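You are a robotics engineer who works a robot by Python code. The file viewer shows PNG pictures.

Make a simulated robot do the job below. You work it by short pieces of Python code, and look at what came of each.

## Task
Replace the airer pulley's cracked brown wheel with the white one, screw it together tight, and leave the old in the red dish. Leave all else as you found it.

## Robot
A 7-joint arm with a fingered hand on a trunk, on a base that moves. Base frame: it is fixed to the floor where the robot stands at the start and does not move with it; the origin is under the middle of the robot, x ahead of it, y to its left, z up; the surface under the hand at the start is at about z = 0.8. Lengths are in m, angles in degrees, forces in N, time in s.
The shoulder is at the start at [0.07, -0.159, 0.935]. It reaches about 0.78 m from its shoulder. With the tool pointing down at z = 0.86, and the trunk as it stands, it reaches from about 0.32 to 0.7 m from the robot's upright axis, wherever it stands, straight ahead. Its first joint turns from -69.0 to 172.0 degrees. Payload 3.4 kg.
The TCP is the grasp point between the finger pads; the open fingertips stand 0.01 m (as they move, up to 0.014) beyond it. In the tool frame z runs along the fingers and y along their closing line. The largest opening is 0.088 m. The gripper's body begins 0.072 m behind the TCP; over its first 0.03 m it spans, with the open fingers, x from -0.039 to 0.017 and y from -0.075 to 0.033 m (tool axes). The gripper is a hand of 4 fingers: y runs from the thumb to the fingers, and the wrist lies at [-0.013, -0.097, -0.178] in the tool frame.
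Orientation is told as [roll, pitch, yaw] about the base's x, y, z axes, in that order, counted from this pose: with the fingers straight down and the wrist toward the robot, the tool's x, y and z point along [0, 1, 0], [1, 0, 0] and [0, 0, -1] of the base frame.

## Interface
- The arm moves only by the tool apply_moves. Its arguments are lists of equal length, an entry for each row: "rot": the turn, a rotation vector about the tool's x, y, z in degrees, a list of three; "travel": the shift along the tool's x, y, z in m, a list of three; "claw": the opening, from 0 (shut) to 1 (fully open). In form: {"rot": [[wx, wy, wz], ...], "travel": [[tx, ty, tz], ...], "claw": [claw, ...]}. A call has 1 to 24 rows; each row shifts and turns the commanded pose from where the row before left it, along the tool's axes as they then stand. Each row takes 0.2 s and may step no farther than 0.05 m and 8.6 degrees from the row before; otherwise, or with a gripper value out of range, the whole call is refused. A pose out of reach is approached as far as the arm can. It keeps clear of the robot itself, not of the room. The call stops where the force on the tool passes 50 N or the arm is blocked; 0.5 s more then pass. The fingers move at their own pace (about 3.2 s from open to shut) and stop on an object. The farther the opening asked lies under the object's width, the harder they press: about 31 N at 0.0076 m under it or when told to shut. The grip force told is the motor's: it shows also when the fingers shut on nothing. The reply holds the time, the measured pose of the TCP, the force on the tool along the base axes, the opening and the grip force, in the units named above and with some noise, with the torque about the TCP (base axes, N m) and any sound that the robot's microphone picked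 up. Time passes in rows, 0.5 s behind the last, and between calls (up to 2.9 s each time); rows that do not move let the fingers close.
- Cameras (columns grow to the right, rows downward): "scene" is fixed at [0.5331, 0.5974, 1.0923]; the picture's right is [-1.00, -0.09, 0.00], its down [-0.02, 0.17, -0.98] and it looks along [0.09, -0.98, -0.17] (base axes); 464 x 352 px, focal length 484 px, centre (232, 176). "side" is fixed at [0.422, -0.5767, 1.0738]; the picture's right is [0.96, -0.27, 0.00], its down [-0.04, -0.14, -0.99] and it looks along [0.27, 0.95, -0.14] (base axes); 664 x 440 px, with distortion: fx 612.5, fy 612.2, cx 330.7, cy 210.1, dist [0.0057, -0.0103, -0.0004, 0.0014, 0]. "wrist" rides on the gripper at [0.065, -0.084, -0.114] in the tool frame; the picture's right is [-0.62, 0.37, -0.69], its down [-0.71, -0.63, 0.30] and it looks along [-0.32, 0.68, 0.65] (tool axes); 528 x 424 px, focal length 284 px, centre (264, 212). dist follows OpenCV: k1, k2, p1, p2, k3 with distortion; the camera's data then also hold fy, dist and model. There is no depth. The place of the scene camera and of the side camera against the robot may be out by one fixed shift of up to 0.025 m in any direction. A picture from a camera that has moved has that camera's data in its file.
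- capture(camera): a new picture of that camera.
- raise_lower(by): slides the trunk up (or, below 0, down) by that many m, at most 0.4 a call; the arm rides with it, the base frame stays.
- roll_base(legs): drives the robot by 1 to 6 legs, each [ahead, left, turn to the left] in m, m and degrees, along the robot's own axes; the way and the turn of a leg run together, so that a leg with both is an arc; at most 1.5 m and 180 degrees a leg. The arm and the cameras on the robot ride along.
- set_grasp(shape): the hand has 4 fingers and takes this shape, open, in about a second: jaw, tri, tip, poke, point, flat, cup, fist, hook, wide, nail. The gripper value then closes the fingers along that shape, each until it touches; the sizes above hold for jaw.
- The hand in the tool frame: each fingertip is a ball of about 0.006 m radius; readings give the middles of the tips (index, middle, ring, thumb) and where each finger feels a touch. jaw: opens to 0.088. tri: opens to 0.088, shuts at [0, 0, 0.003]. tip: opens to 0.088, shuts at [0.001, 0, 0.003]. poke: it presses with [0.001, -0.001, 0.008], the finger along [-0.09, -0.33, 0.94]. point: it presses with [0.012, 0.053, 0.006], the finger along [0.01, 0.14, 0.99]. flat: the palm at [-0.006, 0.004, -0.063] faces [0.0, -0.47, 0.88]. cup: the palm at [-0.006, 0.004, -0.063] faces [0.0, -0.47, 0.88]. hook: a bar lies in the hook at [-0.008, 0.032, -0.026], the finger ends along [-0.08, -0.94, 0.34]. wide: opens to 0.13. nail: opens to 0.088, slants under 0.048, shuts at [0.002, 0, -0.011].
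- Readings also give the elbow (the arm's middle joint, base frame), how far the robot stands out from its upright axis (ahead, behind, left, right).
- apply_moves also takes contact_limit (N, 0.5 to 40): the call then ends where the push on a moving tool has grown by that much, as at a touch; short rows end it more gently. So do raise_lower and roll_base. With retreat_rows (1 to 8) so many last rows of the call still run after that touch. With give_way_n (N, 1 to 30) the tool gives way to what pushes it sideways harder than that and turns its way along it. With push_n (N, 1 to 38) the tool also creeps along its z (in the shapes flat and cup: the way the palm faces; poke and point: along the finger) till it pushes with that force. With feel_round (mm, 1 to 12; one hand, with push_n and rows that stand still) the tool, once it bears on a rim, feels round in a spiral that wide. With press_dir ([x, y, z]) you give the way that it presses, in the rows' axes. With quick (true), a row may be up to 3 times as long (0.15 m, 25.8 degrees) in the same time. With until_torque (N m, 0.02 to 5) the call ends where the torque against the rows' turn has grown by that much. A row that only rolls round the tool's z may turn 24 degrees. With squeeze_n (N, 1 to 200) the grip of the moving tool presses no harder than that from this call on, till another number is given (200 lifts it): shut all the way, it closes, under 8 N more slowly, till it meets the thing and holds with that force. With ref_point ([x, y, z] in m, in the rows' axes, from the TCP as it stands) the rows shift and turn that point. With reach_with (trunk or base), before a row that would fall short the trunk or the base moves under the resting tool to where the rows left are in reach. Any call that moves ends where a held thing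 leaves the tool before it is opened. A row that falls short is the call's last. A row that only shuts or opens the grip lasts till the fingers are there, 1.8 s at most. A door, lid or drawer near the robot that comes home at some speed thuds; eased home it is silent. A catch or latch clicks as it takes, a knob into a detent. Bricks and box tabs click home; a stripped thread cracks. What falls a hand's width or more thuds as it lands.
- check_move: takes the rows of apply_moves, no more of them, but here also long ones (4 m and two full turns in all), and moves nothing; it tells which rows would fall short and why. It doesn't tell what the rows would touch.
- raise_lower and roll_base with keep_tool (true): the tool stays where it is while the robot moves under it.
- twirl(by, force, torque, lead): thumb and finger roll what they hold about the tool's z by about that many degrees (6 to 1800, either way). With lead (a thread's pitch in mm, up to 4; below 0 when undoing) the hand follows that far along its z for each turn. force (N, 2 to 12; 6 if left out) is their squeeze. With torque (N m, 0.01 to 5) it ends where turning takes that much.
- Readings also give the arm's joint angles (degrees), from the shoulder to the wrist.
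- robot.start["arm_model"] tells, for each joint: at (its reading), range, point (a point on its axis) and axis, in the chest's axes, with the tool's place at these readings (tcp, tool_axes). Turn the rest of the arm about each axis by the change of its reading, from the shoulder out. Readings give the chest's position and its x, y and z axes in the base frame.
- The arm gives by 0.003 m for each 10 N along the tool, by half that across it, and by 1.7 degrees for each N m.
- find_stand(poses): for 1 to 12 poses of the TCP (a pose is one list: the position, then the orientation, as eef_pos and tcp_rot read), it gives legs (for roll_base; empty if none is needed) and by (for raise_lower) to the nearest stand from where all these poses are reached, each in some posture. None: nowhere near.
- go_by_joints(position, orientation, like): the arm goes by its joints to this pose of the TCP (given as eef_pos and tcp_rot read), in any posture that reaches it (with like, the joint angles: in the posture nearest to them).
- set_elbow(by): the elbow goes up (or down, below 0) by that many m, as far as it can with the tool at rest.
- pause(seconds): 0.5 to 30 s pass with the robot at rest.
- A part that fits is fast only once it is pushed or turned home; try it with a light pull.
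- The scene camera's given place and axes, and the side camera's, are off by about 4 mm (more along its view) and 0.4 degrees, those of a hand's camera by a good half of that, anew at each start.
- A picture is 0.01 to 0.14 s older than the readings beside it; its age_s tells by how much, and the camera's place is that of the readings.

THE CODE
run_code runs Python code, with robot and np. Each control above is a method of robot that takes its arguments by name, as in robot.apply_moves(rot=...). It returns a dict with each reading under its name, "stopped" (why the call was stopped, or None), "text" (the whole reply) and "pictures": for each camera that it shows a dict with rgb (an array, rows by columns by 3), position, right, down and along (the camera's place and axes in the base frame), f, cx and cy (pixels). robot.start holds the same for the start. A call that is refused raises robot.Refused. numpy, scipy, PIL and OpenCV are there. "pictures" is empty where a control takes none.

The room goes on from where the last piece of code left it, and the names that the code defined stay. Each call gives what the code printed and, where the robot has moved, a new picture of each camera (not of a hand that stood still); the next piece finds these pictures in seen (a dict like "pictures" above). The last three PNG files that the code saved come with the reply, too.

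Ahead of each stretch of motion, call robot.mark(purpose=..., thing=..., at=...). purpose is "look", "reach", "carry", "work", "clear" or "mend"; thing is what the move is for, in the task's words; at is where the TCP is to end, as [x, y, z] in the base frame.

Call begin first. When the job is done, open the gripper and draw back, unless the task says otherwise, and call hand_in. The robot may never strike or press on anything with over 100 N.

Request:
begin()

```text
The code runs in /workdir/runs/start0.
t: 0.0
eef_pos: [0.4398, 0.1234, 1.0791]
tcp_rot: [-0.1, 0.0, 0.0]
wrist_force: [-0.4, 0.0, -0.3]
torque: [-0.01, -0.02, 0.0]
finger_gap: 0.0875
gripper_force: 0.0
shape: jaw
fingertips: [[0.0043, 0.0491, 0.0023], [-0.0092, 0.0503, 0.0031], [-0.023, 0.0495, -0.0005], [0.0002, -0.0497, 0.001]]
joint angles: [144.1, 2.9, 83.8, 69.7, 107.8, 91.1, -113.9]
elbow: [0.2355, -0.1445, 1.1629]
trunk travel left (down, up): [-0.557, 0.283]
robot x, y, heading: [0.0002, -0.0018, -0.2]
stands out: [0.505, 0.225, 0.222, 0.222]
chest position: [-0.0001, 0.0002, 0.934]
chest axes: [[1.0, 0.0, -0.0005], [0.0, 1.0, 0.0004], [0.0005, -0.0004, 1.0]]
at 0 s; pictures: scene, wrist, side
```

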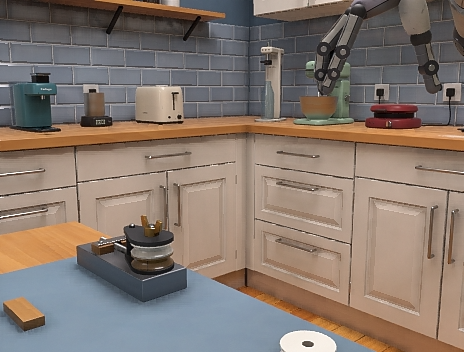

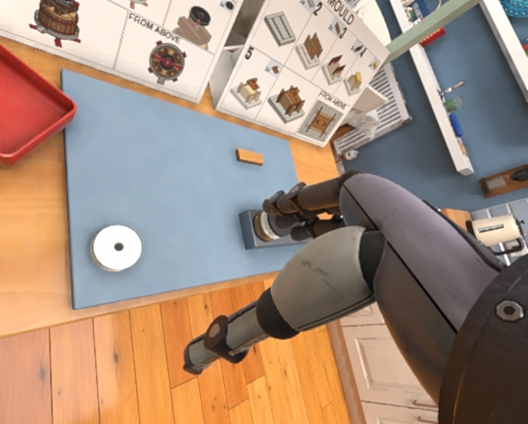

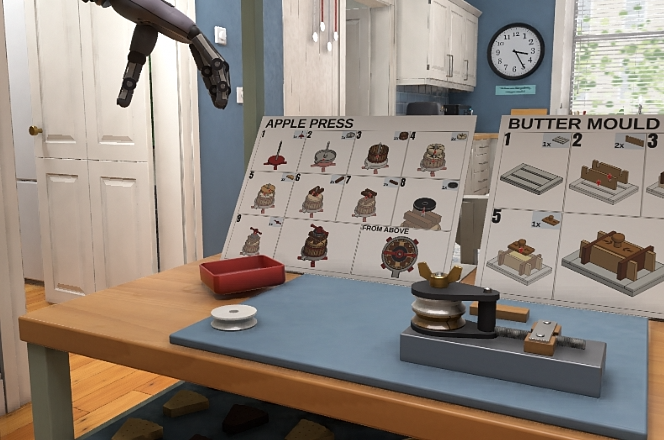

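```python
from PIL import Image
import cv2
S=robot.start
print(S.keys())
P=S['pictures']
for k,v in P.items():
    print(k,{a:b for a,b in v.items() if a!='rgb'})
def crop(p,box,s,name):
    im=Image.fromarray(np.array(p['rgb']).astype(np.uint8)).crop(box)
    im=im.resize((im.width*s,im.height*s),Image.BICUBIC); im.save(name)
crop(P['side'],(385,245,625,405),5,'a.png')
crop(P['scene'],(65,200,205,310),8,'b.png')
crop(P['wrist'],(215,170,335,270),8,'c.png')
print(S['arm_model'])
```

```text
dict_keys(['stopped', 'text', 't', 'eef_pos', 'tcp_rot', 'wrist_force', 'torque', 'finger_gap', 'gripper_force', 'shape', 'fingertips', 'joint angles', 'elbow', 'trunk travel left (down, up)', 'robot x, y, heading', 'stands out', 'chest position', 'chest axes', 'pictures', 'arm_model'])
scene {'position': array([0.5331, 0.5974, 1.0923]), 'right': array([-0.9957, -0.0921,  0.    ]), 'down': array([-0.016 ,  0.1732, -0.9847]), 'along': array([ 0.0907, -0.9806, -0.174 ]), 'f': 483.6, 'cx': 232.0, 'cy': 176.0, 'age_s': 0.031}
wrist {'position': array([0.357 , 0.1891, 1.193 ]), 'right': array([ 0.3697, -0.6192,  0.6928]), 'down': array([-0.6299, -0.7151, -0.3031]), 'along': array([ 0.683 , -0.3244, -0.6544]), 'f': 284.3, 'cx': 264.0, 'cy': 212.0, 'age_s': 0.047}
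side {'position': array([ 0.422 , -0.5767,  1.0738]), 'right': array([ 0.9633, -0.2683,  0.    ]), 'down': array([-0.0385, -0.1381, -0.9897]), 'along': array([ 0.2655,  0.9534, -0.1434]), 'f': 612.5, 'cx': 330.7, 'cy': 210.1, 'fy': 612.2, 'dist': array([ 0.0057, -0.0103, -0.0004,  0.0014,  0.    ]), 'model': 'radial', 'age_s': 0.043}
{'at': [144.07, 2.9, 83.81, 69.71, 107.8, 91.08, -113.95], 'range': [[-66.0, 170.0], [-23.0, 147.0], [-147.0, 147.0], [2.0, 144.0], [-164.0, 164.0], [-115.0, 115.0], [-172.0, 172.0]], 'point': [[0.0696, -0.0918, 0.0003], [0.0696, -0.1584, 0.0004], [0.1187, -0.1627, 0.0683], [0.2367, -0.1441, 0.226], [0.2805, -0.0698, 0.2721], [0.3426, 0.1118, 0.3236], [0.3757, 0.1118, 0.2797]], 'axis': [[0.0, -1.0, 0.0004], [0.81, -0.0002, -0.5864], [0.5856, -0.0503, 0.809], [-0.8021, 0.1079, 0.5873], [0.3126, 0.9139, 0.259], [-0.7296, 0.4056, -0.5506], [0.6022, -0.0003, -0.7983]], 'slides': [False, False, False, False, False, False, False], 'tcp': [0.4396, 0.1243, 0.1458], 'tool_axes': [[-0.0001, 1.0, -0.0005], [1.0, 0.0001, 0.0005], [0.0005, -0.0005, -1.0]]}
at 0 s; pictures: a.png, b.png, c.png
```

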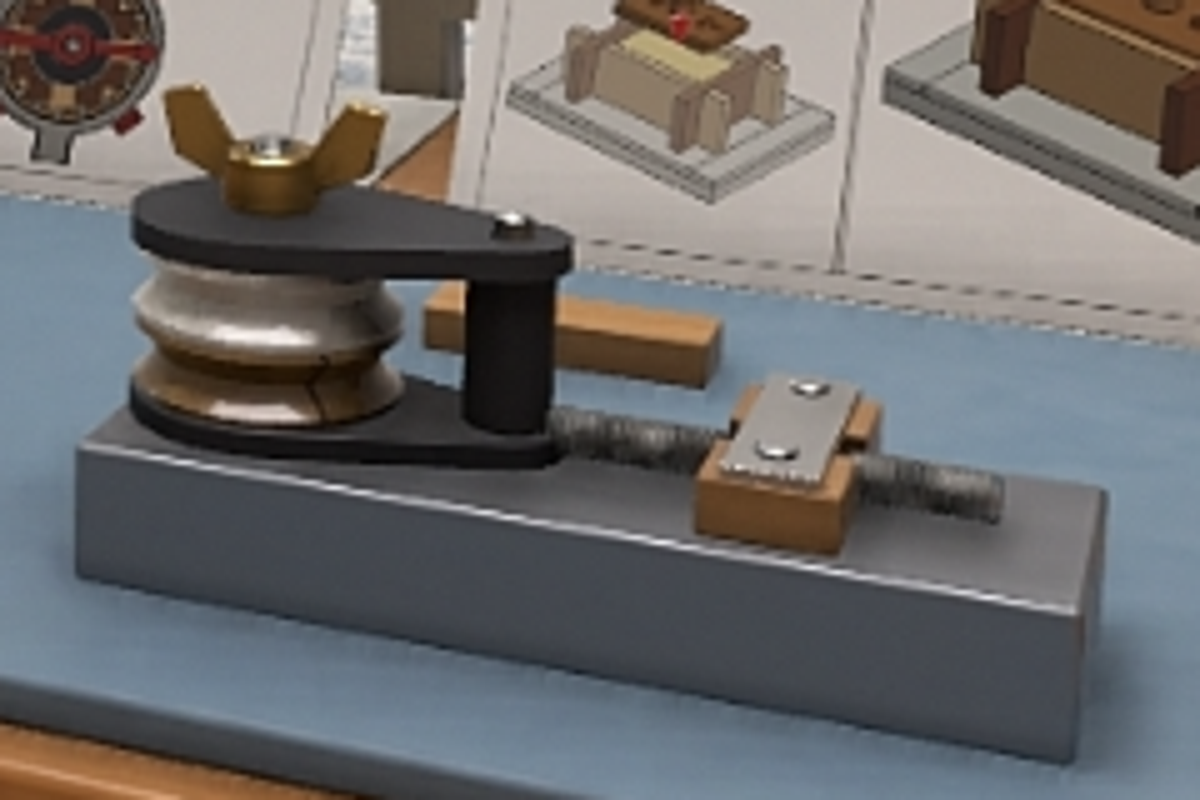

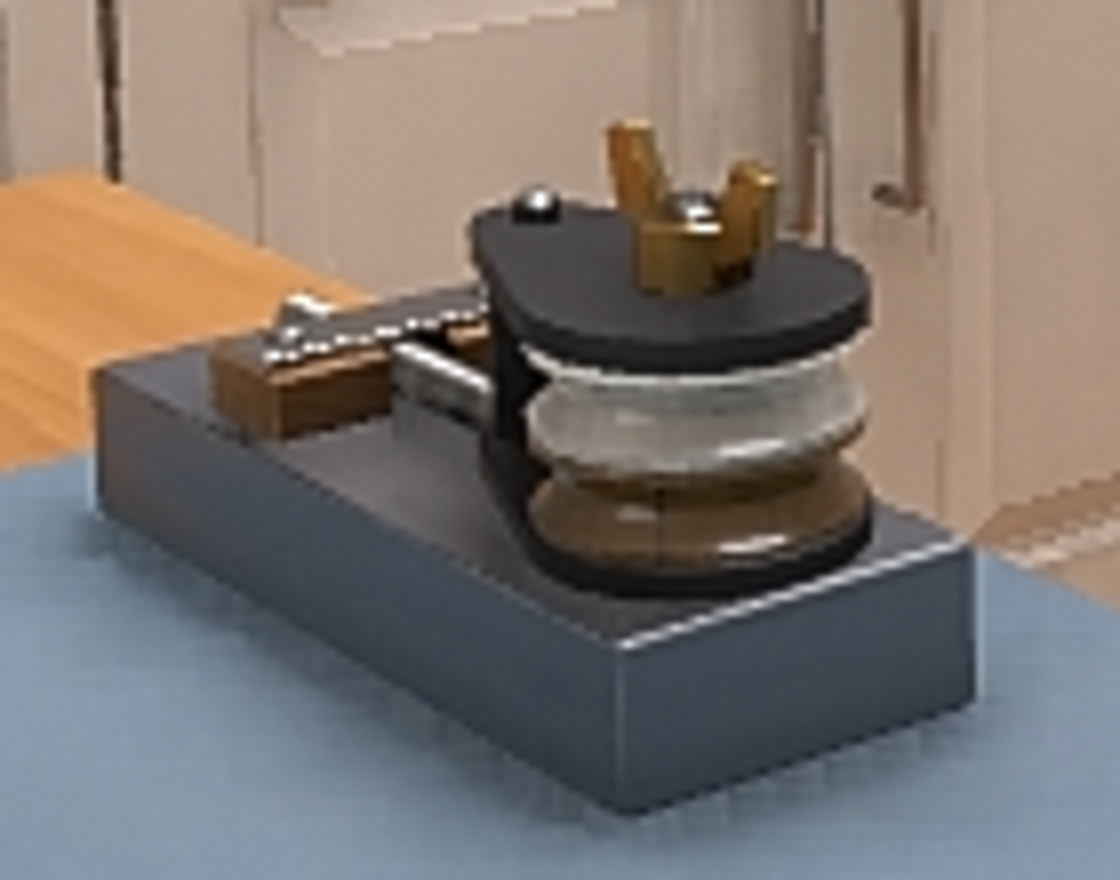

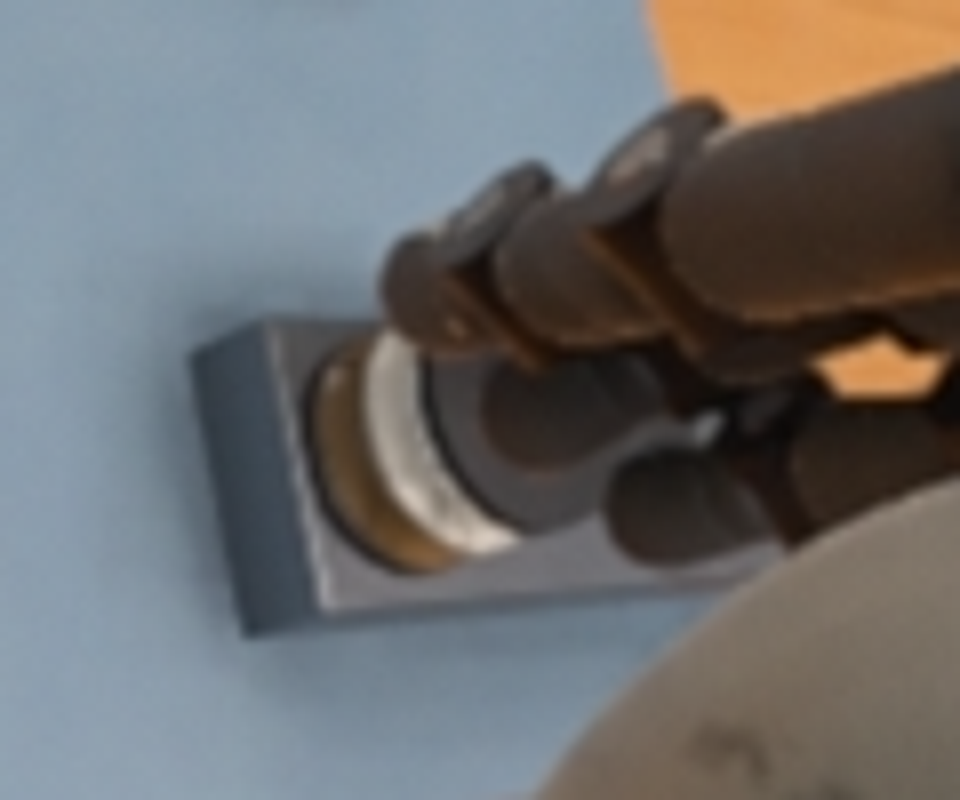

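```python
def avg(cam,n=8):
    ims=[];p=None
    for i in range(n):
        p=robot.capture(camera=cam)['pictures'][cam]; ims.append(np.array(p['rgb']).astype(float))
    p=dict(p); p['rgb']=np.mean(ims,0); p['sd']=np.std(ims,0).mean(); return p
A0={c:avg(c) for c in ['scene','side','wrist']}
for c in A0: print(c,A0[c]['sd'],A0[c]['position'])
from PIL import ImageDraw
def crop(p,box,s,name,pts=None,grid=10,gamma=1.0,lines=None):
    a=np.array(p['rgb']).astype(float)
    a=255*(np.clip(a,0,255)/255)**gamma
    im=Image.fromarray(a.astype(np.uint8)).crop(box)
    im=im.resize((im.width*s,im.height*s),Image.BICUBIC)
    d=ImageDraw.Draw(im)
    if grid:
        for x in range((box[0]//grid+1)*grid,box[2],grid):
            X=(x-box[0])*s; d.line([(X,0),(X,8)],fill=(255,255,0)); d.text((X+2,8),str(x),fill=(255,255,0))
            for y in range((box[1]//grid+1)*grid,box[3],grid):
                Y=(y-box[1])*s; d.point([(X,Y),(X+1,Y),(X,Y+1),(X-1,Y),(X,Y-1)],fill=(255,255,0))
        for y in range((box[1]//grid+1)*grid,box[3],grid):
            Y=(y-box[1])*s; d.line([(0,Y),(8,Y)],fill=(255,255,0)); d.text((10,Y-4),str(y),fill=(255,255,0))
    if pts is not None:
        for (u,v) in pts:
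            X=(u-box[0])*s;Y=(v-box[1])*s
            d.line([(X-4,Y),(X+4,Y)],fill=(255,0,0)); d.line([(X,Y-4),(X,Y+4)],fill=(255,0,0))
    if lines is not None:
        for L in lines:
            d.line([((u-box[0])*s,(v-box[1])*s) for u,v in L],fill=(0,255,0))
    im.save(name); return im
crop(A0['side'],(395,250,515,370),9,'a.png')
crop(A0['scene'],(70,205,195,310),9,'b.png')
crop(A0['side'],(160,245,310,355),8,'c.png')
```

```text
scene 0.6901758816407405 [0.5331 0.5974 1.0923]
side 0.6920398822802508 [ 0.422  -0.5767  1.0738]
wrist 5.079337508998787 [0.357  0.1891 1.193 ]
at 0 s; pictures: a.png, b.png, c.png
```

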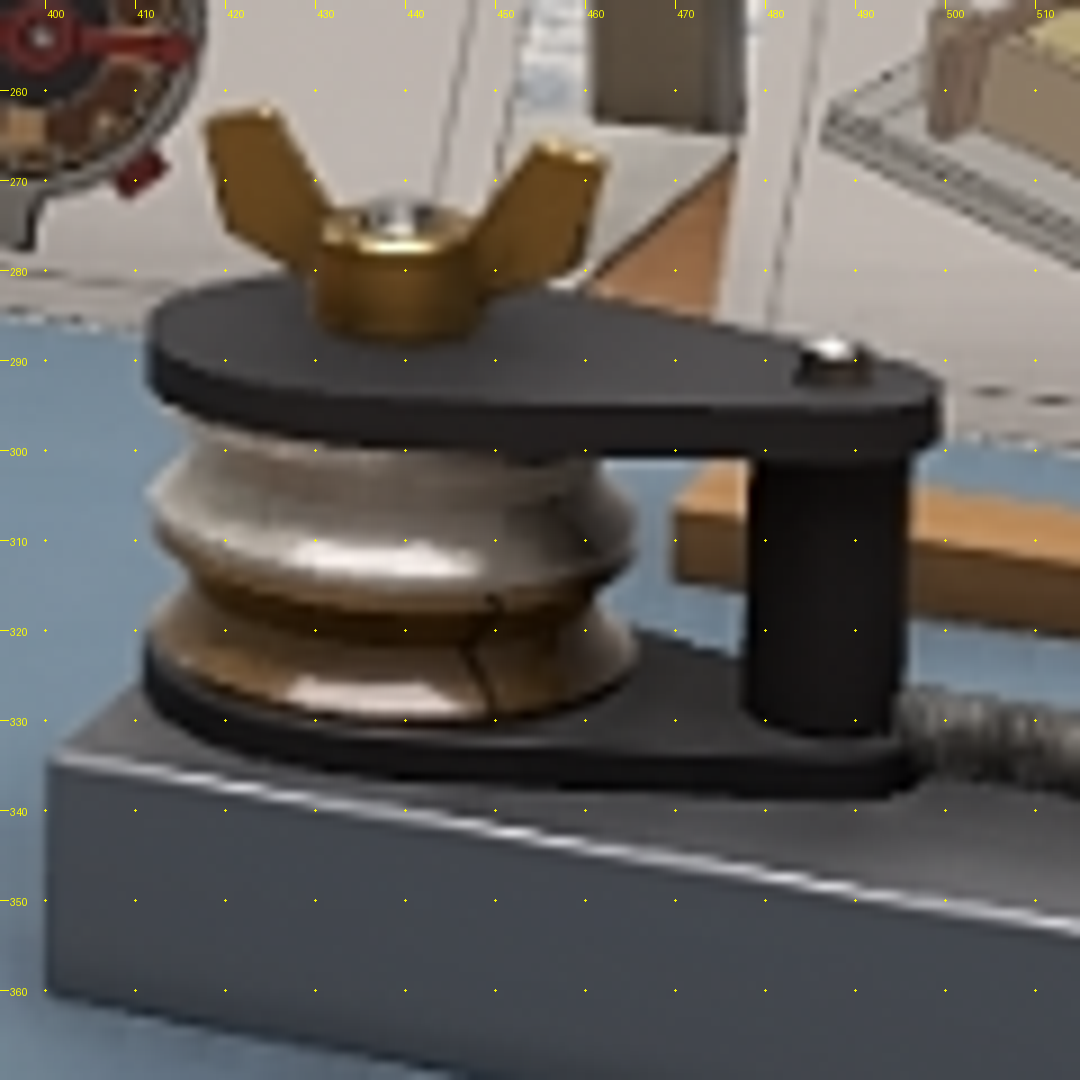

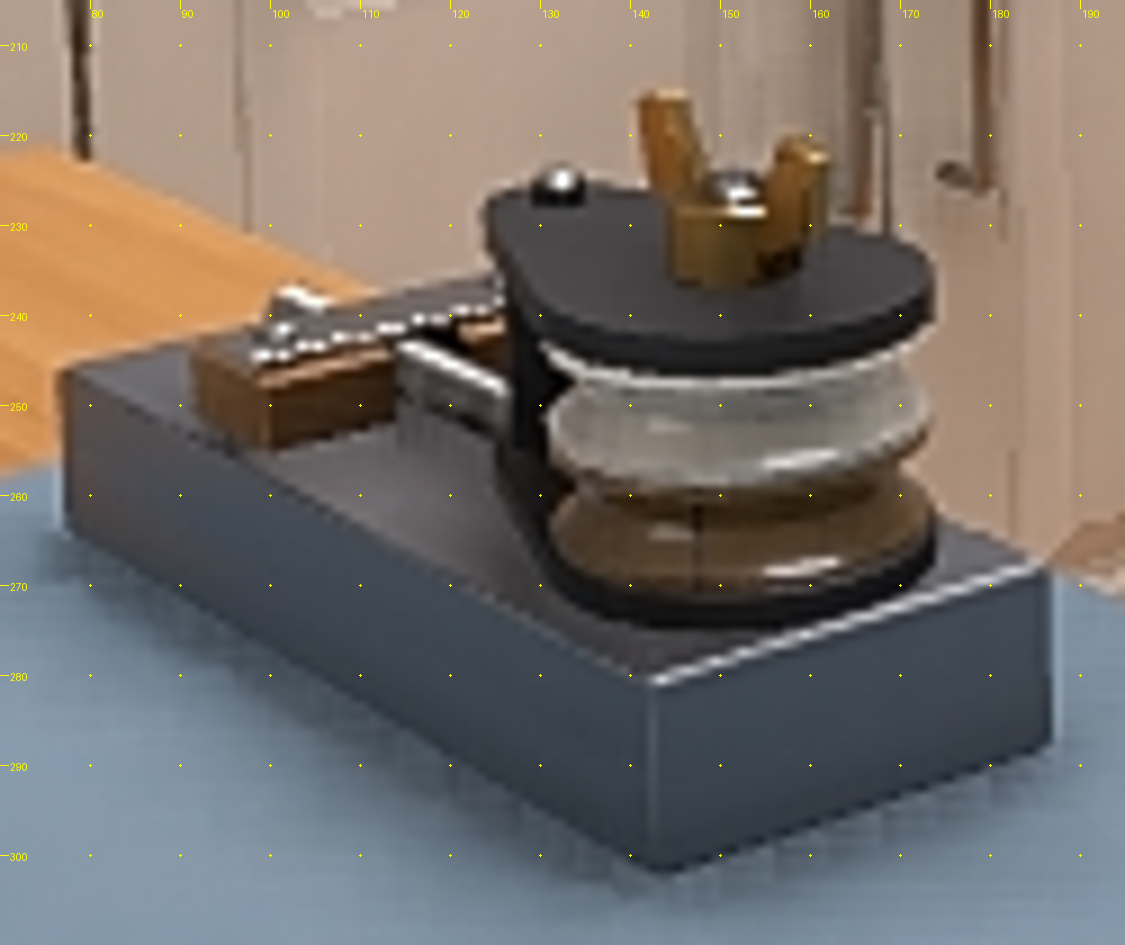

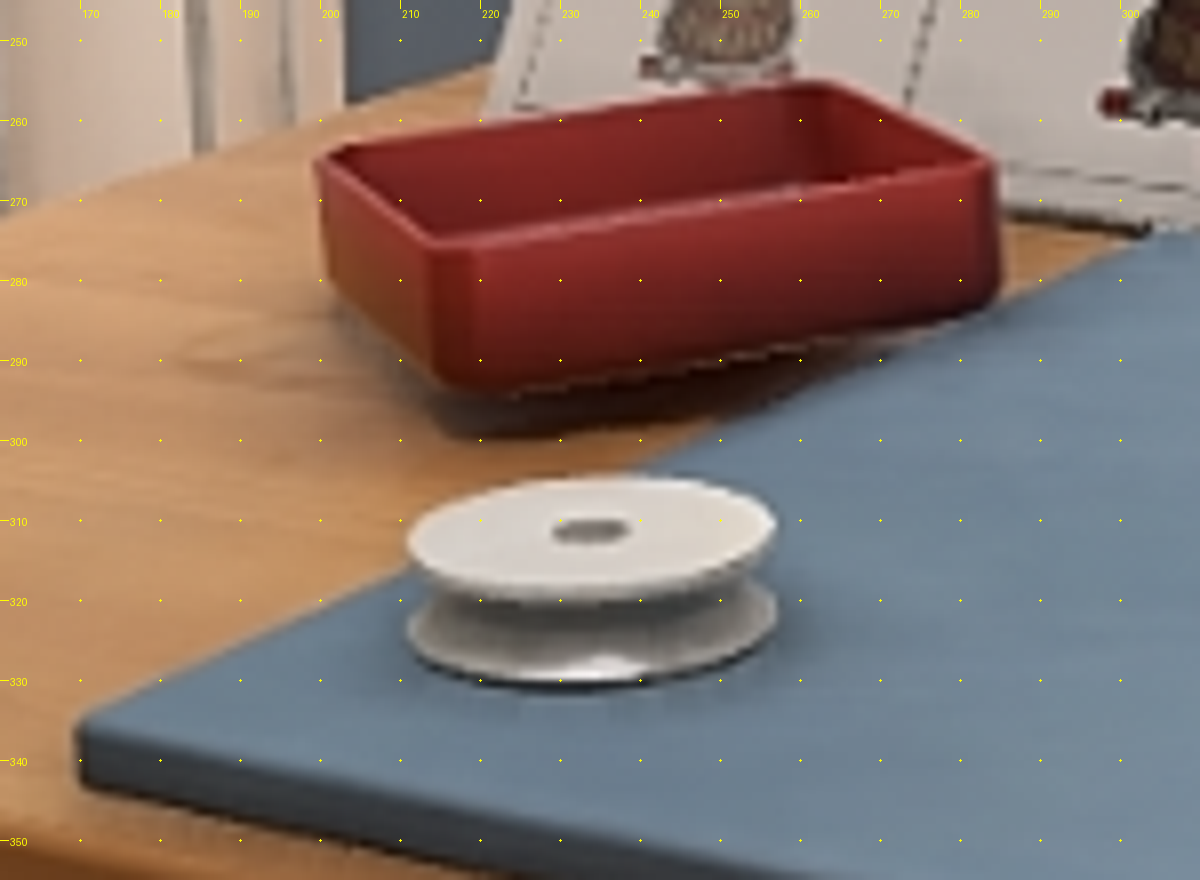

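```python
def proj(p,X):
    X=np.atleast_2d(np.array(X,float))-p['position']
    x=X@p['right']/(X@p['along']); y=X@p['down']/(X@p['along'])
    if 'dist' in p:
        k1,k2,p1,p2,k3=p['dist']; r2=x*x+y*y; k=1+k1*r2+k2*r2**2+k3*r2**3
        x,y=x*k+2*p1*x*y+p2*(r2+2*x*x), y*k+p1*(r2+2*y*y)+2*p2*x*y
    return np.stack([p['cx']+p['f']*x,p['cy']+p.get('fy',p['f'])*y],1)
def ray(p,uv):
    x=(uv[0]-p['cx'])/p['f']; y=(uv[1]-p['cy'])/p.get('fy',p['f'])
    if 'dist' in p:
        q=cv2.undistortPoints(np.array([[[x,y]]]),np.eye(3),np.array(p['dist'])); x,y=q.ravel()
    d=p['right']*x+p['down']*y+p['along']; return p['position'],d/np.linalg.norm(d)
def tri(*obs):
    A=np.zeros((3,3));b=np.zeros(3)
    for p,uv in obs:
        o,d=ray(p,uv);M=np.eye(3)-np.outer(d,d);A+=M;b+=M@o
    X=np.linalg.solve(A,b); return X,[np.round(proj(p,X)[0]-uv,1) for p,uv in obs]
def onz(p,uv,z):
    o,d=ray(p,uv); return o+d*(z-o[2])/d[2]
from scipy.spatial.transform import Rotation as Rot
R0=np.array([[0,1,0],[1,0,0],[0,0,-1.]]).T
def Rof(rpy): return Rot.from_euler('xyz',rpy,degrees=True).as_matrix()@R0
def rpyof(R): return Rot.from_matrix(R@R0.T).as_euler('xyz',degrees=True)
def tips(r): return np.array(r['eef_pos'])+np.array(r['fingertips'])@Rof(r['tcp_rot']).T
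T=tips(S);print(T)
np.set_printoptions(precision=4,suppress=True)
crop(A0['side'],(100,20,250,125),8,'a.png',pts=proj(A0['side'],T),gamma=.7)
crop(A0['scene'],(300,20,460,110),8,'b.png',pts=proj(A0['scene'],T),gamma=.7)
crop(A0['wrist'],(0,40,350,390),3,'c.png',pts=proj(A0['wrist'],T),grid=20)
print(proj(A0['side'],T),proj(A0['scene'],T))
print('post',tri((A0['side'],(439,273)),(A0['scene'],(151.7,225))))
print('pin',tri((A0['side'],(487.7,288.5)),(A0['scene'],(132,224.3))))
print('white',tri((A0['side'],(233.7,311.3)),(A0['scene'],(307.5,344))))
```

```text
[[0.4889     0.12769598 1.0767925 ]
 [0.4901     0.1141946  1.07601606]
 [0.4893     0.10040091 1.07964014]
 [0.3901     0.12359825 1.07809965]]
[[220.0269 118.7293]
 [222.3148 119.3899]
 [222.7512 115.9626]
 [127.538  117.3743]] [[323.8906 107.1631]
 [321.3196 107.4967]
 [321.0194 103.3851]
 [430.1022 105.9362]]
post (array([ 0.6963, -0.0093,  0.9175]), [array([-0.4,  0.4]), array([-0.2, -0.3])])
pin (array([ 0.7335, -0.0438,  0.9076]), [array([-0.2,  0.2]), array([-0.1, -0.1])])
white (array([0.5004, 0.1489, 0.8448]), [array([-0.9,  0.1]), array([-1. , -0.1])])
at 0 s; pictures: a.png, b.png, c.png
```

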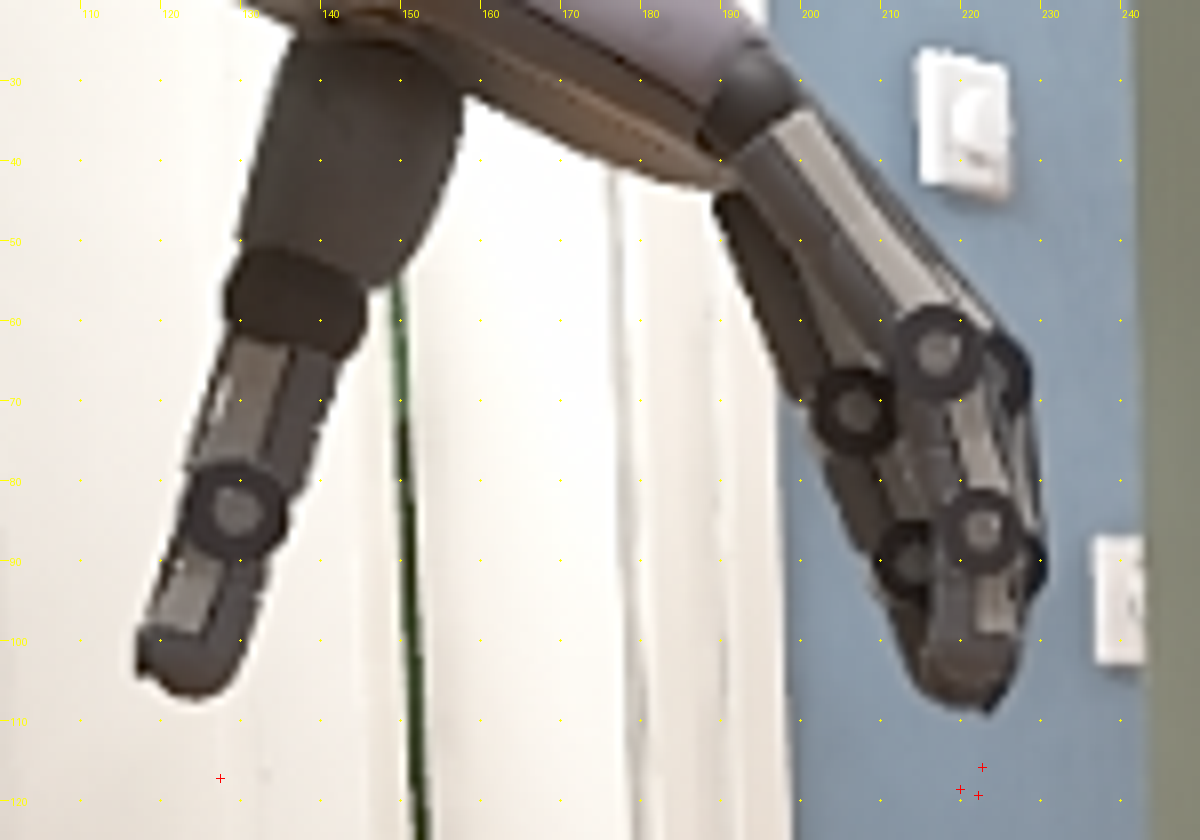

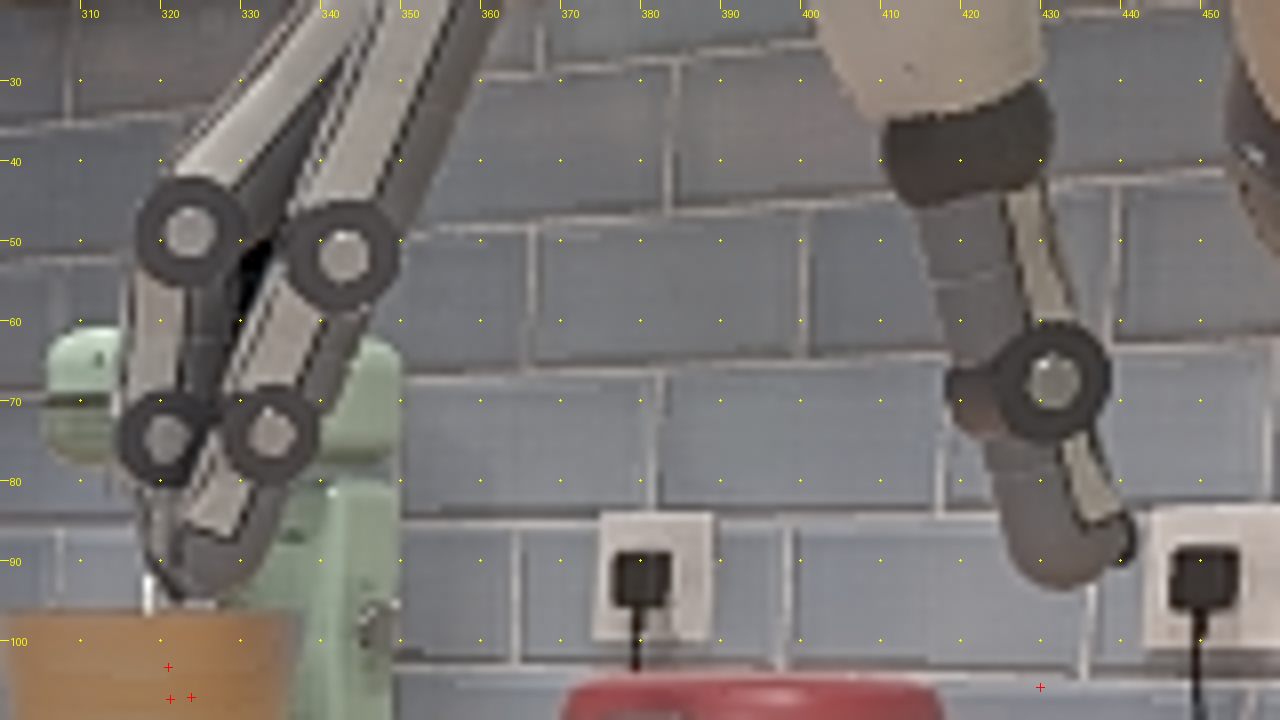

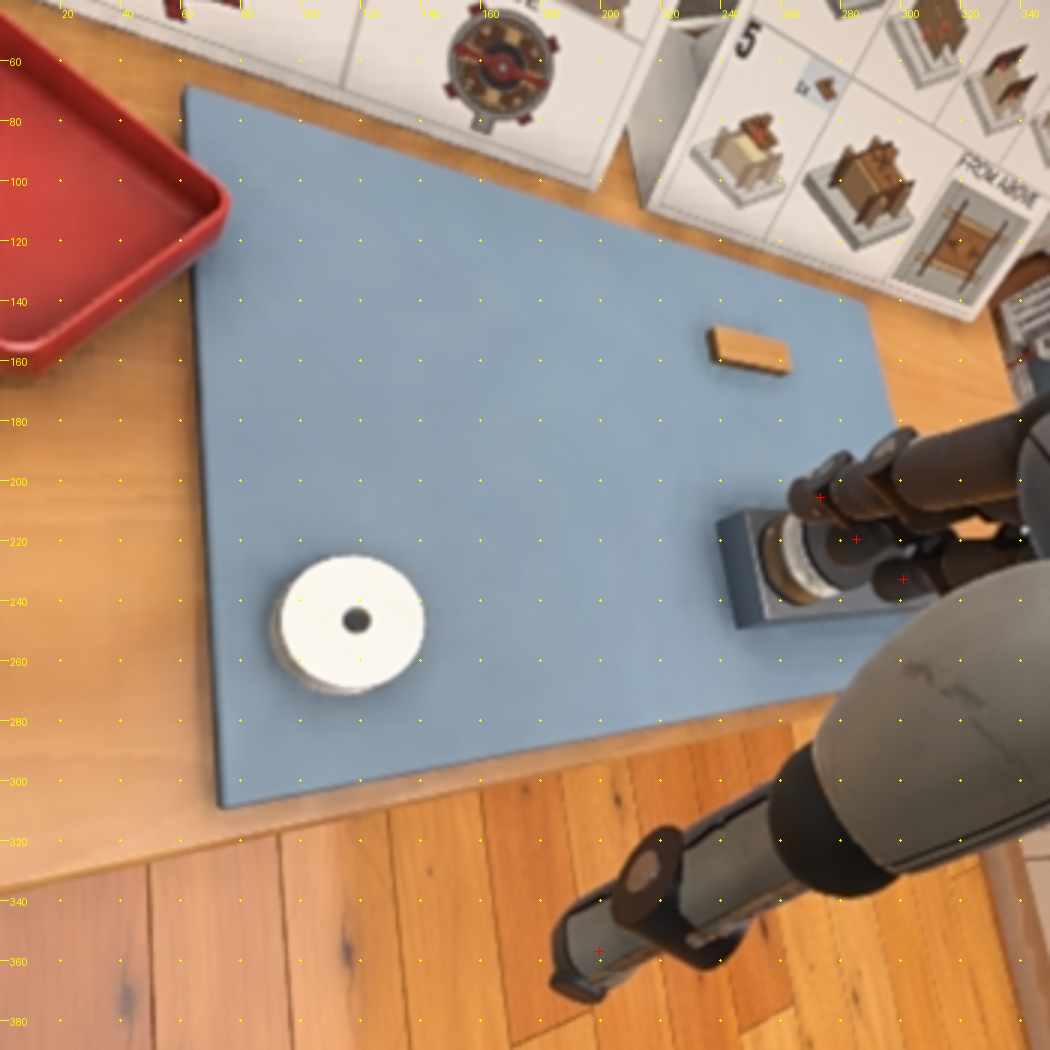

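```python
crop(A0['wrist'],(225,135,325,260),8,'a.png',pts=proj(A0['wrist'],T),gamma=.7)
i1=crop(A0['scene'],(0,285,60,345),9,'b.png'); i2=crop(A0['scene'],(275,322,345,352),9,'b.png')
def hcat(ims,name):
    W=sum(i.width for i in ims);H=max(i.height for i in ims);o=Image.new('RGB',(W,H));x=0
    for i in ims:o.paste(i,(x,0));x+=i.width
    o.save(name)
hcat([i1,i2],'b.png')
crop(A0['side'],(460,290,664,410),6,'c.png')
```

```text
at 0 s; pictures: a.png, b.png, c.png
```

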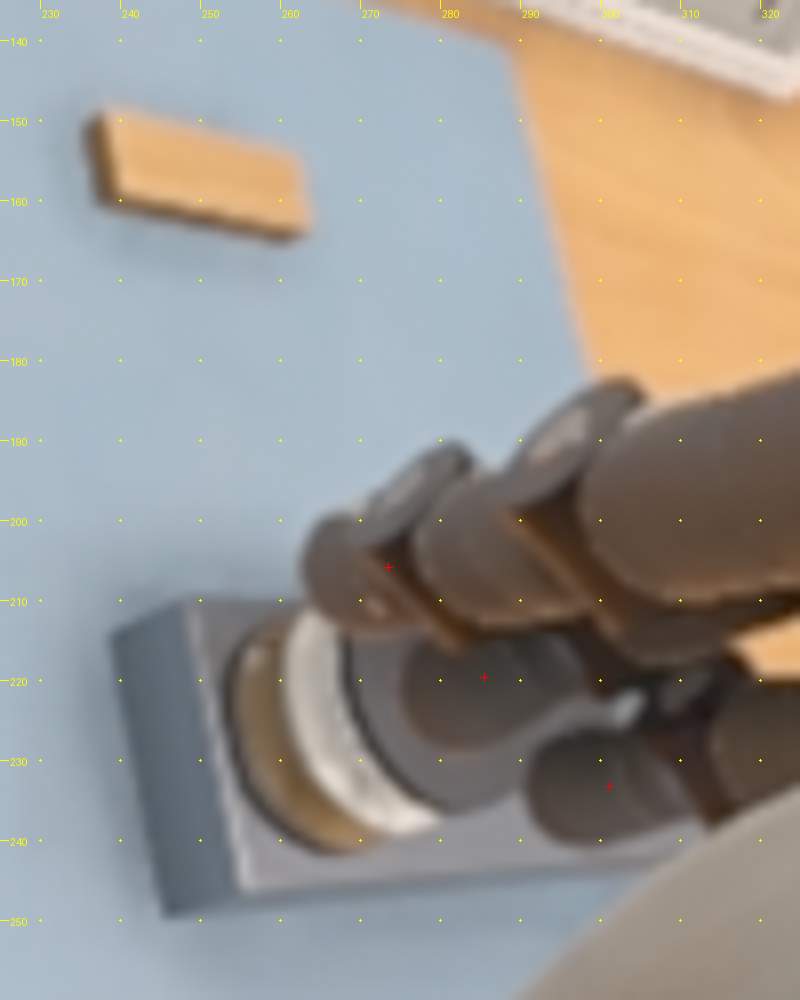

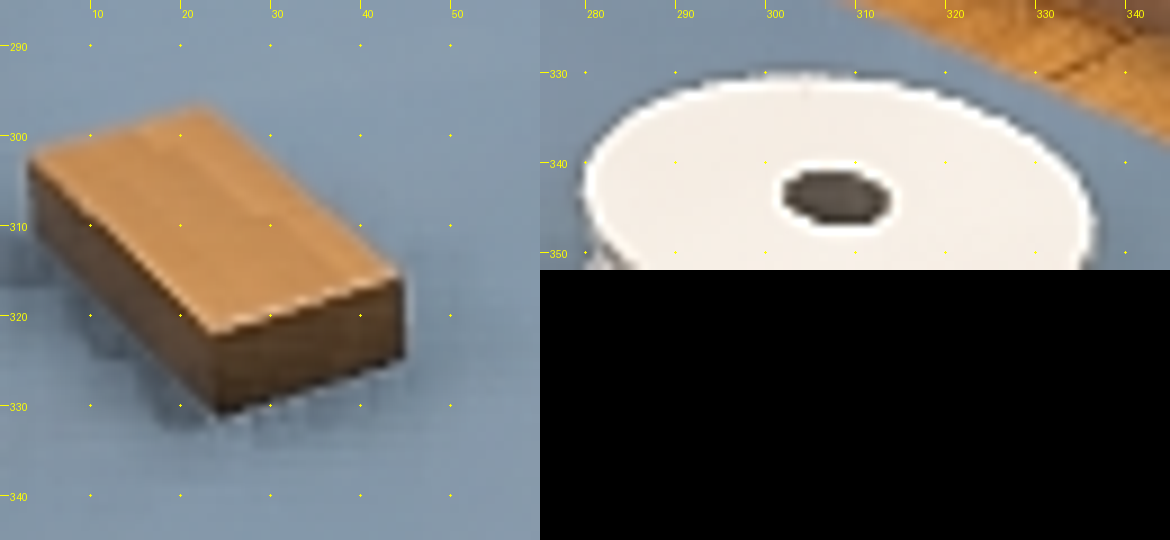

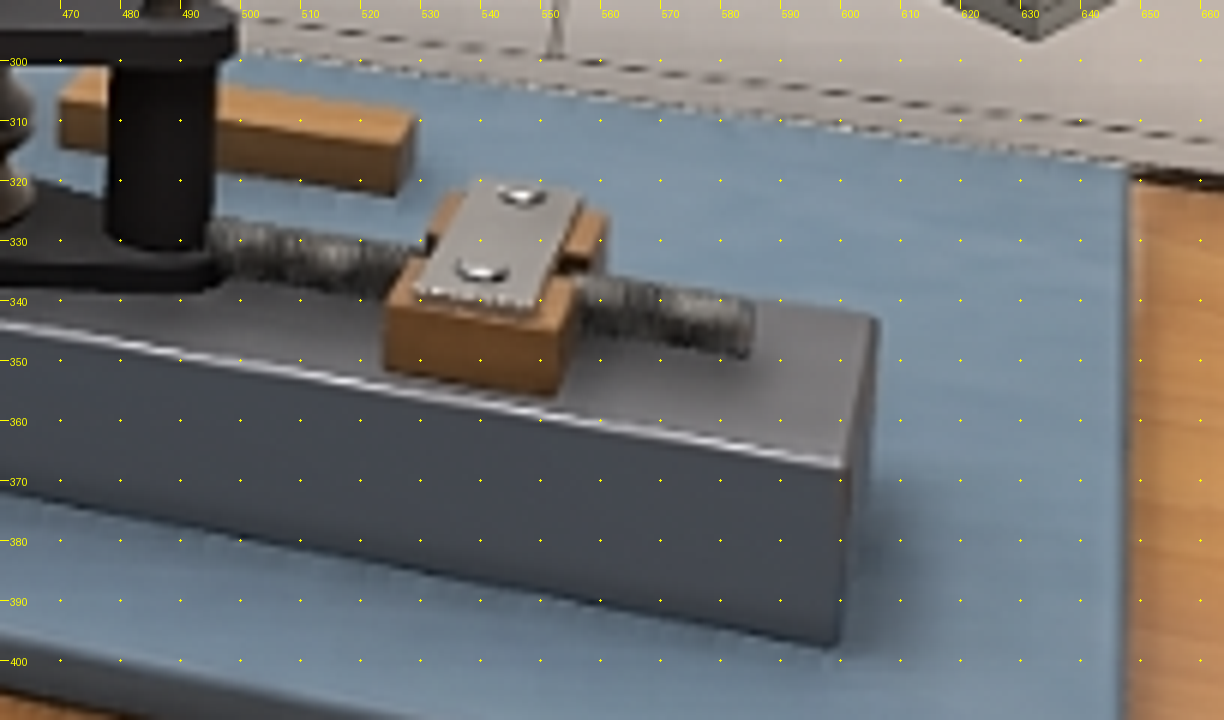

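```python
from scipy.optimize import least_squares
def geom(p): return {k:v for k,v in p.items() if k!='rgb'}
OBS=[] # (cam, pose, name or xyz, uv, sd)
def ob(cam,p,X,uv,sd=0.6): OBS.append((cam,geom(p),X,np.array(uv,float),sd))
sd_,sc_,wr_=A0['side'],A0['scene'],A0['wrist']
def ob3(n,a=None,b=None,c=None,w=None,sd=0.6):
    if a: ob('side',sd_,n,a,sd)
    if b: ob('scene',sc_,n,b,sd)
    if c: ob('wrist',w or wr_,n,c,sd)
ob3('post',(439.3,272.3),(151.8,224.2))
ob3('pin',(487.7,289.5),(132,225.5),(303.5,223.5),sd=.8)
ob3('white',(233.7,311.3),(307.8,343.9),(118.8,246.8),sd=.3)
ob3('b1t',(400.5,334.3),(186.5,267.7),(255.3,246.7))
ob3('b1b',(400.3,360.3),(187,287.7),(245.5,249.7))
ob3('b2t',None,(142.5,281),(248.3,209.7))
ob3('b2b',None,(143.2,302.3),(238.5,214.5))
ob3('b3t',(606.3,342.7),(76.3,246.3))
ob3('w1t',(470,307.3),(44.7,315.5),(239.8,159.8))
ob3('w1b',(469.8,314.7),(45,324.7),(237.2,161))
ob3('w2t',None,(23.7,322),(237.7,148))
ob3('w3t',(526.5,314),(22.7,296.3),(264,163.7))
ob3('w4t',(529.2,309),(2.7,302),(262.3,154))
ob3('m1',(169.5,335.5),None,(74,308.5),sd=1)
ob3('m3',(648,318.3),None,(288.5,141.3),sd=1)
ob3(T[3],(124.3,101.3),(432.5,87.2),(196.5,359),sd=1)
ob3(T[0],None,(325.5,88.5),(270.7,206.7),sd=1)
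ob3(T[1],None,None,(282.8,221),sd=1)
ob3(T[2],(221.3,100),None,(298.7,233.5),sd=1)
CI={'side':3,'scene':9,'wrist':15}
def cal(cam,p,x=None):
    x=CAL if x is None else x
    q=dict(p);i=CI[cam]
    M=np.stack([p['right'],p['down'],p['along']],1)
    M2=M@Rot.from_rotvec(x[i+3:i+6]).as_matrix()
    q['position']=p['position']+M@x[i:i+3]+(x[:3] if cam!='wrist' else 0)
    q['right'],q['down'],q['along']=M2.T
    return q
CAL=np.zeros(21);PT={}
def bundle(verbose=True,extra=None):
    global CAL,PT
    names=sorted({o[2] for o in OBS if isinstance(o[2],str)})
    X0=[PT[n] if n in PT else tri(*[(cal(o[0],o[1]),o[3]) for o in OBS if isinstance(o[2],str) and o[2]==n])[0] for n in names]
    pr=np.array([.015]*3+[.002,.002,.004,.005,.005,.005]*2+[.0015,.0015,.002,.003,.003,.003])
    def f(x):
        pts=dict(zip(names,x[21:].reshape(-1,3)));r=[x[:21]/pr]
        for cam,p,X,uv,sd in OBS:
            r.append((proj(cal(cam,p,x),pts[X] if isinstance(X,str) else X)[0]-uv)/sd)
        for grp in (['b1b','b2b','w1b','m1','m3'],['b1t','b2t','b3t'],['w1t','w2t','w3t','w4t']):
            z=np.array([pts[n][2] for n in grp]); r.append((z-z.mean())/.0005)
        if extra: r.append(extra(pts))
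        return np.concatenate(r)
    s=least_squares(f,np.r_[CAL,np.ravel(X0)],x_scale=.001)
    CAL=s.x[:21];PT=dict(zip(names,s.x[21:].reshape(-1,3)))
    C=np.sqrt(np.diag(np.linalg.inv(s.jac.T@s.jac)))[21:].reshape(-1,3)
    print('cost',s.cost,len(s.fun)-len(s.x));print(CAL.reshape(-1,3))
    if verbose:
        for n,c in zip(names,C):print(n,PT[n],c)
    rs=s.fun[21:21+2*len(OBS)].reshape(-1,2)
    for o,r in zip(OBS,rs):
        if np.abs(r).max()>1.7: print('res',o[0],o[2],r*o[4])
bundle()
SD,SC,WR=cal('side',sd_),cal('scene',sc_),cal('wrist',wr_)
print('wing L',tri((SD,(421.5,262.5)),(SC,(159,221.3))))
print('wing R',tri((SD,(458.3,266.5)),(SC,(143.7,215.3))))
zm=PT['b1b'][2]
for uv in [(199,264.5),(214.5,276),(284.5,265),(262,254.5)]: print('dish',onz(SD,uv,zm+.03))
print(tri((SD,(284.5,265)),(WR,(77,106))),tri((SD,(215.5,275.5)),(WR,(8,156))))
for uv in [(20,317),(300,375),(570,436)]: print('table',onz(SD,uv,zm-.01))
```

```text
cost 24.574675873566413 59
[[ 0.003   0.0063 -0.0179]
 [-0.0005  0.0001  0.0041]
 [ 0.0026 -0.0026  0.0027]
 [-0.0002 -0.0001  0.004 ]
 [ 0.002   0.0019  0.0013]
 [ 0.0015 -0.0008 -0.0012]
 [-0.0002  0.0008  0.    ]]
b1b [ 0.6532 -0.0068  0.814 ] [0.0012 0.0014 0.0013]
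b1t [ 0.6529 -0.0068  0.842 ] [0.0012 0.0014 0.0013]
b2b [0.699  0.0427 0.8138] [0.0015 0.0016 0.0014]
b2t [0.6988 0.0431 0.8421] [0.0015 0.0015 0.0013]
b3t [ 0.837  -0.0839  0.8419] [0.002  0.0017 0.0013]
m1 [0.4266 0.1406 0.8135] [0.0009 0.0013 0.0014]
m3 [1.0014 0.0396 0.8136] [0.0034 0.0024 0.0014]
pin [ 0.7328 -0.0396  0.8913] [0.0015 0.0017 0.0012]
post [ 0.6969 -0.0024  0.9026] [0.0014 0.0018 0.0011]
w1b [0.7942 0.1099 0.8138] [0.0018 0.0013 0.0014]
w1t [0.7937 0.1091 0.8244] [0.0017 0.0013 0.0014]
w2t [0.8087 0.1278 0.8249] [0.0019 0.0015 0.0014]
w3t [0.8447 0.0631 0.8249] [0.002  0.0014 0.0014]
w4t [0.8602 0.0805 0.8248] [0.002  0.0014 0.0014]
white [0.5026 0.1556 0.83  ] [0.0007 0.0009 0.0012]
res scene pin [ 1.5558 -1.2614]
res wrist pin [-2.0993 -1.3202]
wing L (array([0.6834, 0.0121, 0.9106]), [array([ 0. , -0.1]), array([0.1, 0.1])])
wing R (array([ 0.7112, -0.016 ,  0.9108]), [array([-0.1,  0.1]), array([-0., -0.])])
dish [0.4739 0.3592 0.844 ]
dish [0.4905 0.2812 0.844 ]
dish [0.5977 0.32   0.844 ]
dish [0.577  0.4034 0.844 ]
(array([0.5952, 0.3116, 0.8454]), [array([-0.6,  0.4]), array([ 0.7, -0.4])]) (array([0.4941, 0.2975, 0.841 ]), [array([ 0.6, -0.3]), array([-1. ,  0.7])])
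table [0.2377 0.2911 0.804 ]
table [0.5514 0.0081 0.804 ]
table [ 0.7349 -0.1693  0.804 ]
at 0 s; pictures: none, as the robot has not moved
```

```python
def circ(c,r,z,n=48):
    a=np.linspace(0,2*np.pi,n+1); return np.stack([c[0]+r*np.cos(a),c[1]+r*np.sin(a),z+0*a],1)
AX=PT['post'][:2].copy()
mod=[circ(AX,.028,.8490),circ(AX,.028,.864),circ(AX,.0285,.881),circ(AX,.0285,.887),circ(AX,.0098,.887),circ(AX,.0085,.8985),circ(PT['pin'],.012,.887)]
i1=crop(SD,(395,250,515,350),6,'a.png',lines=[proj(SD,m) for m in mod],gamma=.7)
i2=crop(SC,(115,205,185,285),8,'a.png',lines=[proj(SC,m) for m in mod],gamma=.7)
hcat([i1,i2],'a.png')
W=PT['white'];mod=[circ(W,.028,.83),circ(W,.006,.83),circ(W,.028,.815),circ(W,.0225,.8225)]
hcat([crop(SD,(200,295,270,340),10,'b.png',lines=[proj(SD,m) for m in mod]),crop(WR,(85,215,150,280),8,'b.png',lines=[proj(WR,m) for m in mod])],'b.png')
AM=S['arm_model']
q0=np.array(AM['at']);RG=np.array(AM['range']);JP=np.array(AM['point']);JA=np.array(AM['axis']);JA/=np.linalg.norm(JA,axis=1)[:,None]
def rod(a,t):
    K=np.array([[0,-a[2],a[1]],[a[2],0,-a[0]],[-a[1],a[0],0]]);return np.eye(3)+np.sin(t)*K+(1-np.cos(t))*K@K
def fk(q,full=False):
    R=np.eye(3);t=np.zeros(3);ps=[];ax=[]
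    for i in range(7):
        ps.append(R@JP[i]+t);ax.append(R@JA[i])
        Ri=rod(JA[i],np.radians(q[i]-q0[i]));t=R@(JP[i]-Ri@JP[i])+t;R=R@Ri
    p=R@np.array(AM['tcp'])+t;Rt=R@np.array(AM['tool_axes']).T
    return (p,Rt,np.array(ps),np.array(ax)) if full else (p,Rt)
def ik(p,R,q,it=60,null=0.05):
    q=np.array(q,float);mid=RG.mean(1);hw=(RG[:,1]-RG[:,0])/2
    for k in range(it):
        pp,RR,ps,ax=fk(q,True)
        e=np.r_[p-pp,.3*Rot.from_matrix(R@RR.T).as_rotvec()]
        J=np.vstack([np.cross(ax,pp-ps).T,.3*ax.T])
        Ji=J.T@np.linalg.inv(J@J.T+1e-5*np.eye(6))
        u=(q-mid)/hw; g=-null*u**5 if k<it-8 else 0*u
        dq=Ji@e+(np.eye(7)-Ji@J)@g
        dq*=min(1,.2/(np.abs(dq).max()+1e-9))
        q=np.clip(q+np.degrees(dq),RG[:,0],RG[:,1])
    return q,np.linalg.norm(e)
print(np.linalg.norm(JP[3]-JP[1]),np.linalg.norm(JP[5]-JP[3]))
def yawrange(p):
    q,e=ik(p,Rof([0,0,30]),q0,100);out=[]
    if e>1e-3:return None
    for s in(-1,1):
        qq=q.copy();y=30
        while abs(y)<400:
            q2,e=ik(p,Rof([0,0,y+s*10]),qq,20)
            if e>1e-3 or np.abs(q2-qq).max()>35:break
            qq=q2;y+=s*10
        out.append((y,np.round(qq).astype(int).tolist()))
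    return out
for dz in(-.04,-.17,-.3):
  for x,y in[(.6,0),(.52,0),(.45,0),(.52,-.12),(.45,-.12)]:
    print(dz,x,y,yawrange(np.array([x,y,dz])))
```

```text
0.2811089824249663 0.2936415842485529
-0.04 0.6 0 [(-70, [116, -10, 60, 37, 97, 104, -75]), (30, [111, 27, 83, 77, 95, 62, -158])]
-0.04 0.52 0 [(-100, [125, -8, 52, 52, 121, 114, -39]), (50, [111, 39, 87, 95, 102, 62, -171])]
-0.04 0.45 0 [(-120, [132, -3, 53, 68, 138, 115, -11]), (50, [117, 46, 85, 113, 101, 61, -160])]
-0.04 0.52 -0.12 [(-120, [129, 6, 41, 60, 127, 113, -31]), (30, [117, 56, 82, 104, 96, 65, -160])]
-0.04 0.45 -0.12 [(-300, [129, 63, 69, 111, 121, 62, 164]), (40, [119, 66, 83, 118, 102, 66, -166])]
-0.17 0.6 0 [(-80, [102, -11, 57, 37, 94, 100, -59]), (40, [102, 29, 73, 81, 95, 45, -167])]
-0.17 0.52 0 [(-130, [104, -10, 53, 39, 124, 115, -11]), (50, [110, 38, 66, 102, 96, 40, -167])]
-0.17 0.45 0 [(-290, [114, 44, 63, 113, 109, 38, 169]), (60, [115, 45, 63, 117, 96, 38, -171])]
-0.17 0.52 -0.12 [(-310, [111, 57, 65, 103, 105, 44, 170]), (40, [112, 57, 64, 107, 94, 43, -171])]
-0.17 0.45 -0.12 [(-300, [117, 66, 60, 117, 108, 45, 163]), (40, [119, 68, 59, 125, 85, 45, -161])]
-0.3 0.6 0 [(-80, [81, -19, 58, 17, 83, 91, -61]), (40, [96, 22, 56, 75, 95, 25, -165])]
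-0.3 0.52 0 [(-130, [83, -14, 59, 25, 106, 108, -13]), (150, [91, -6, 27, 30, -3, -90, -136])]
-0.3 0.45 0 [(-280, [90, 42, 68, 103, 103, 34, 150]), (230, [96, -1, 54, 66, -62, -97, -171])]
-0.3 0.52 -0.12 [(-310, [90, 54, 68, 98, 93, 31, 170]), (190, [92, 4, 36, 36, -35, -100, -172])]
-0.3 0.45 -0.12 [(-300, [96, 63, 60, 112, 95, 30, 162]), (220, [102, 17, 47, 80, -62, -92, -171])]
at 0 s; pictures: a.png, b.png
```

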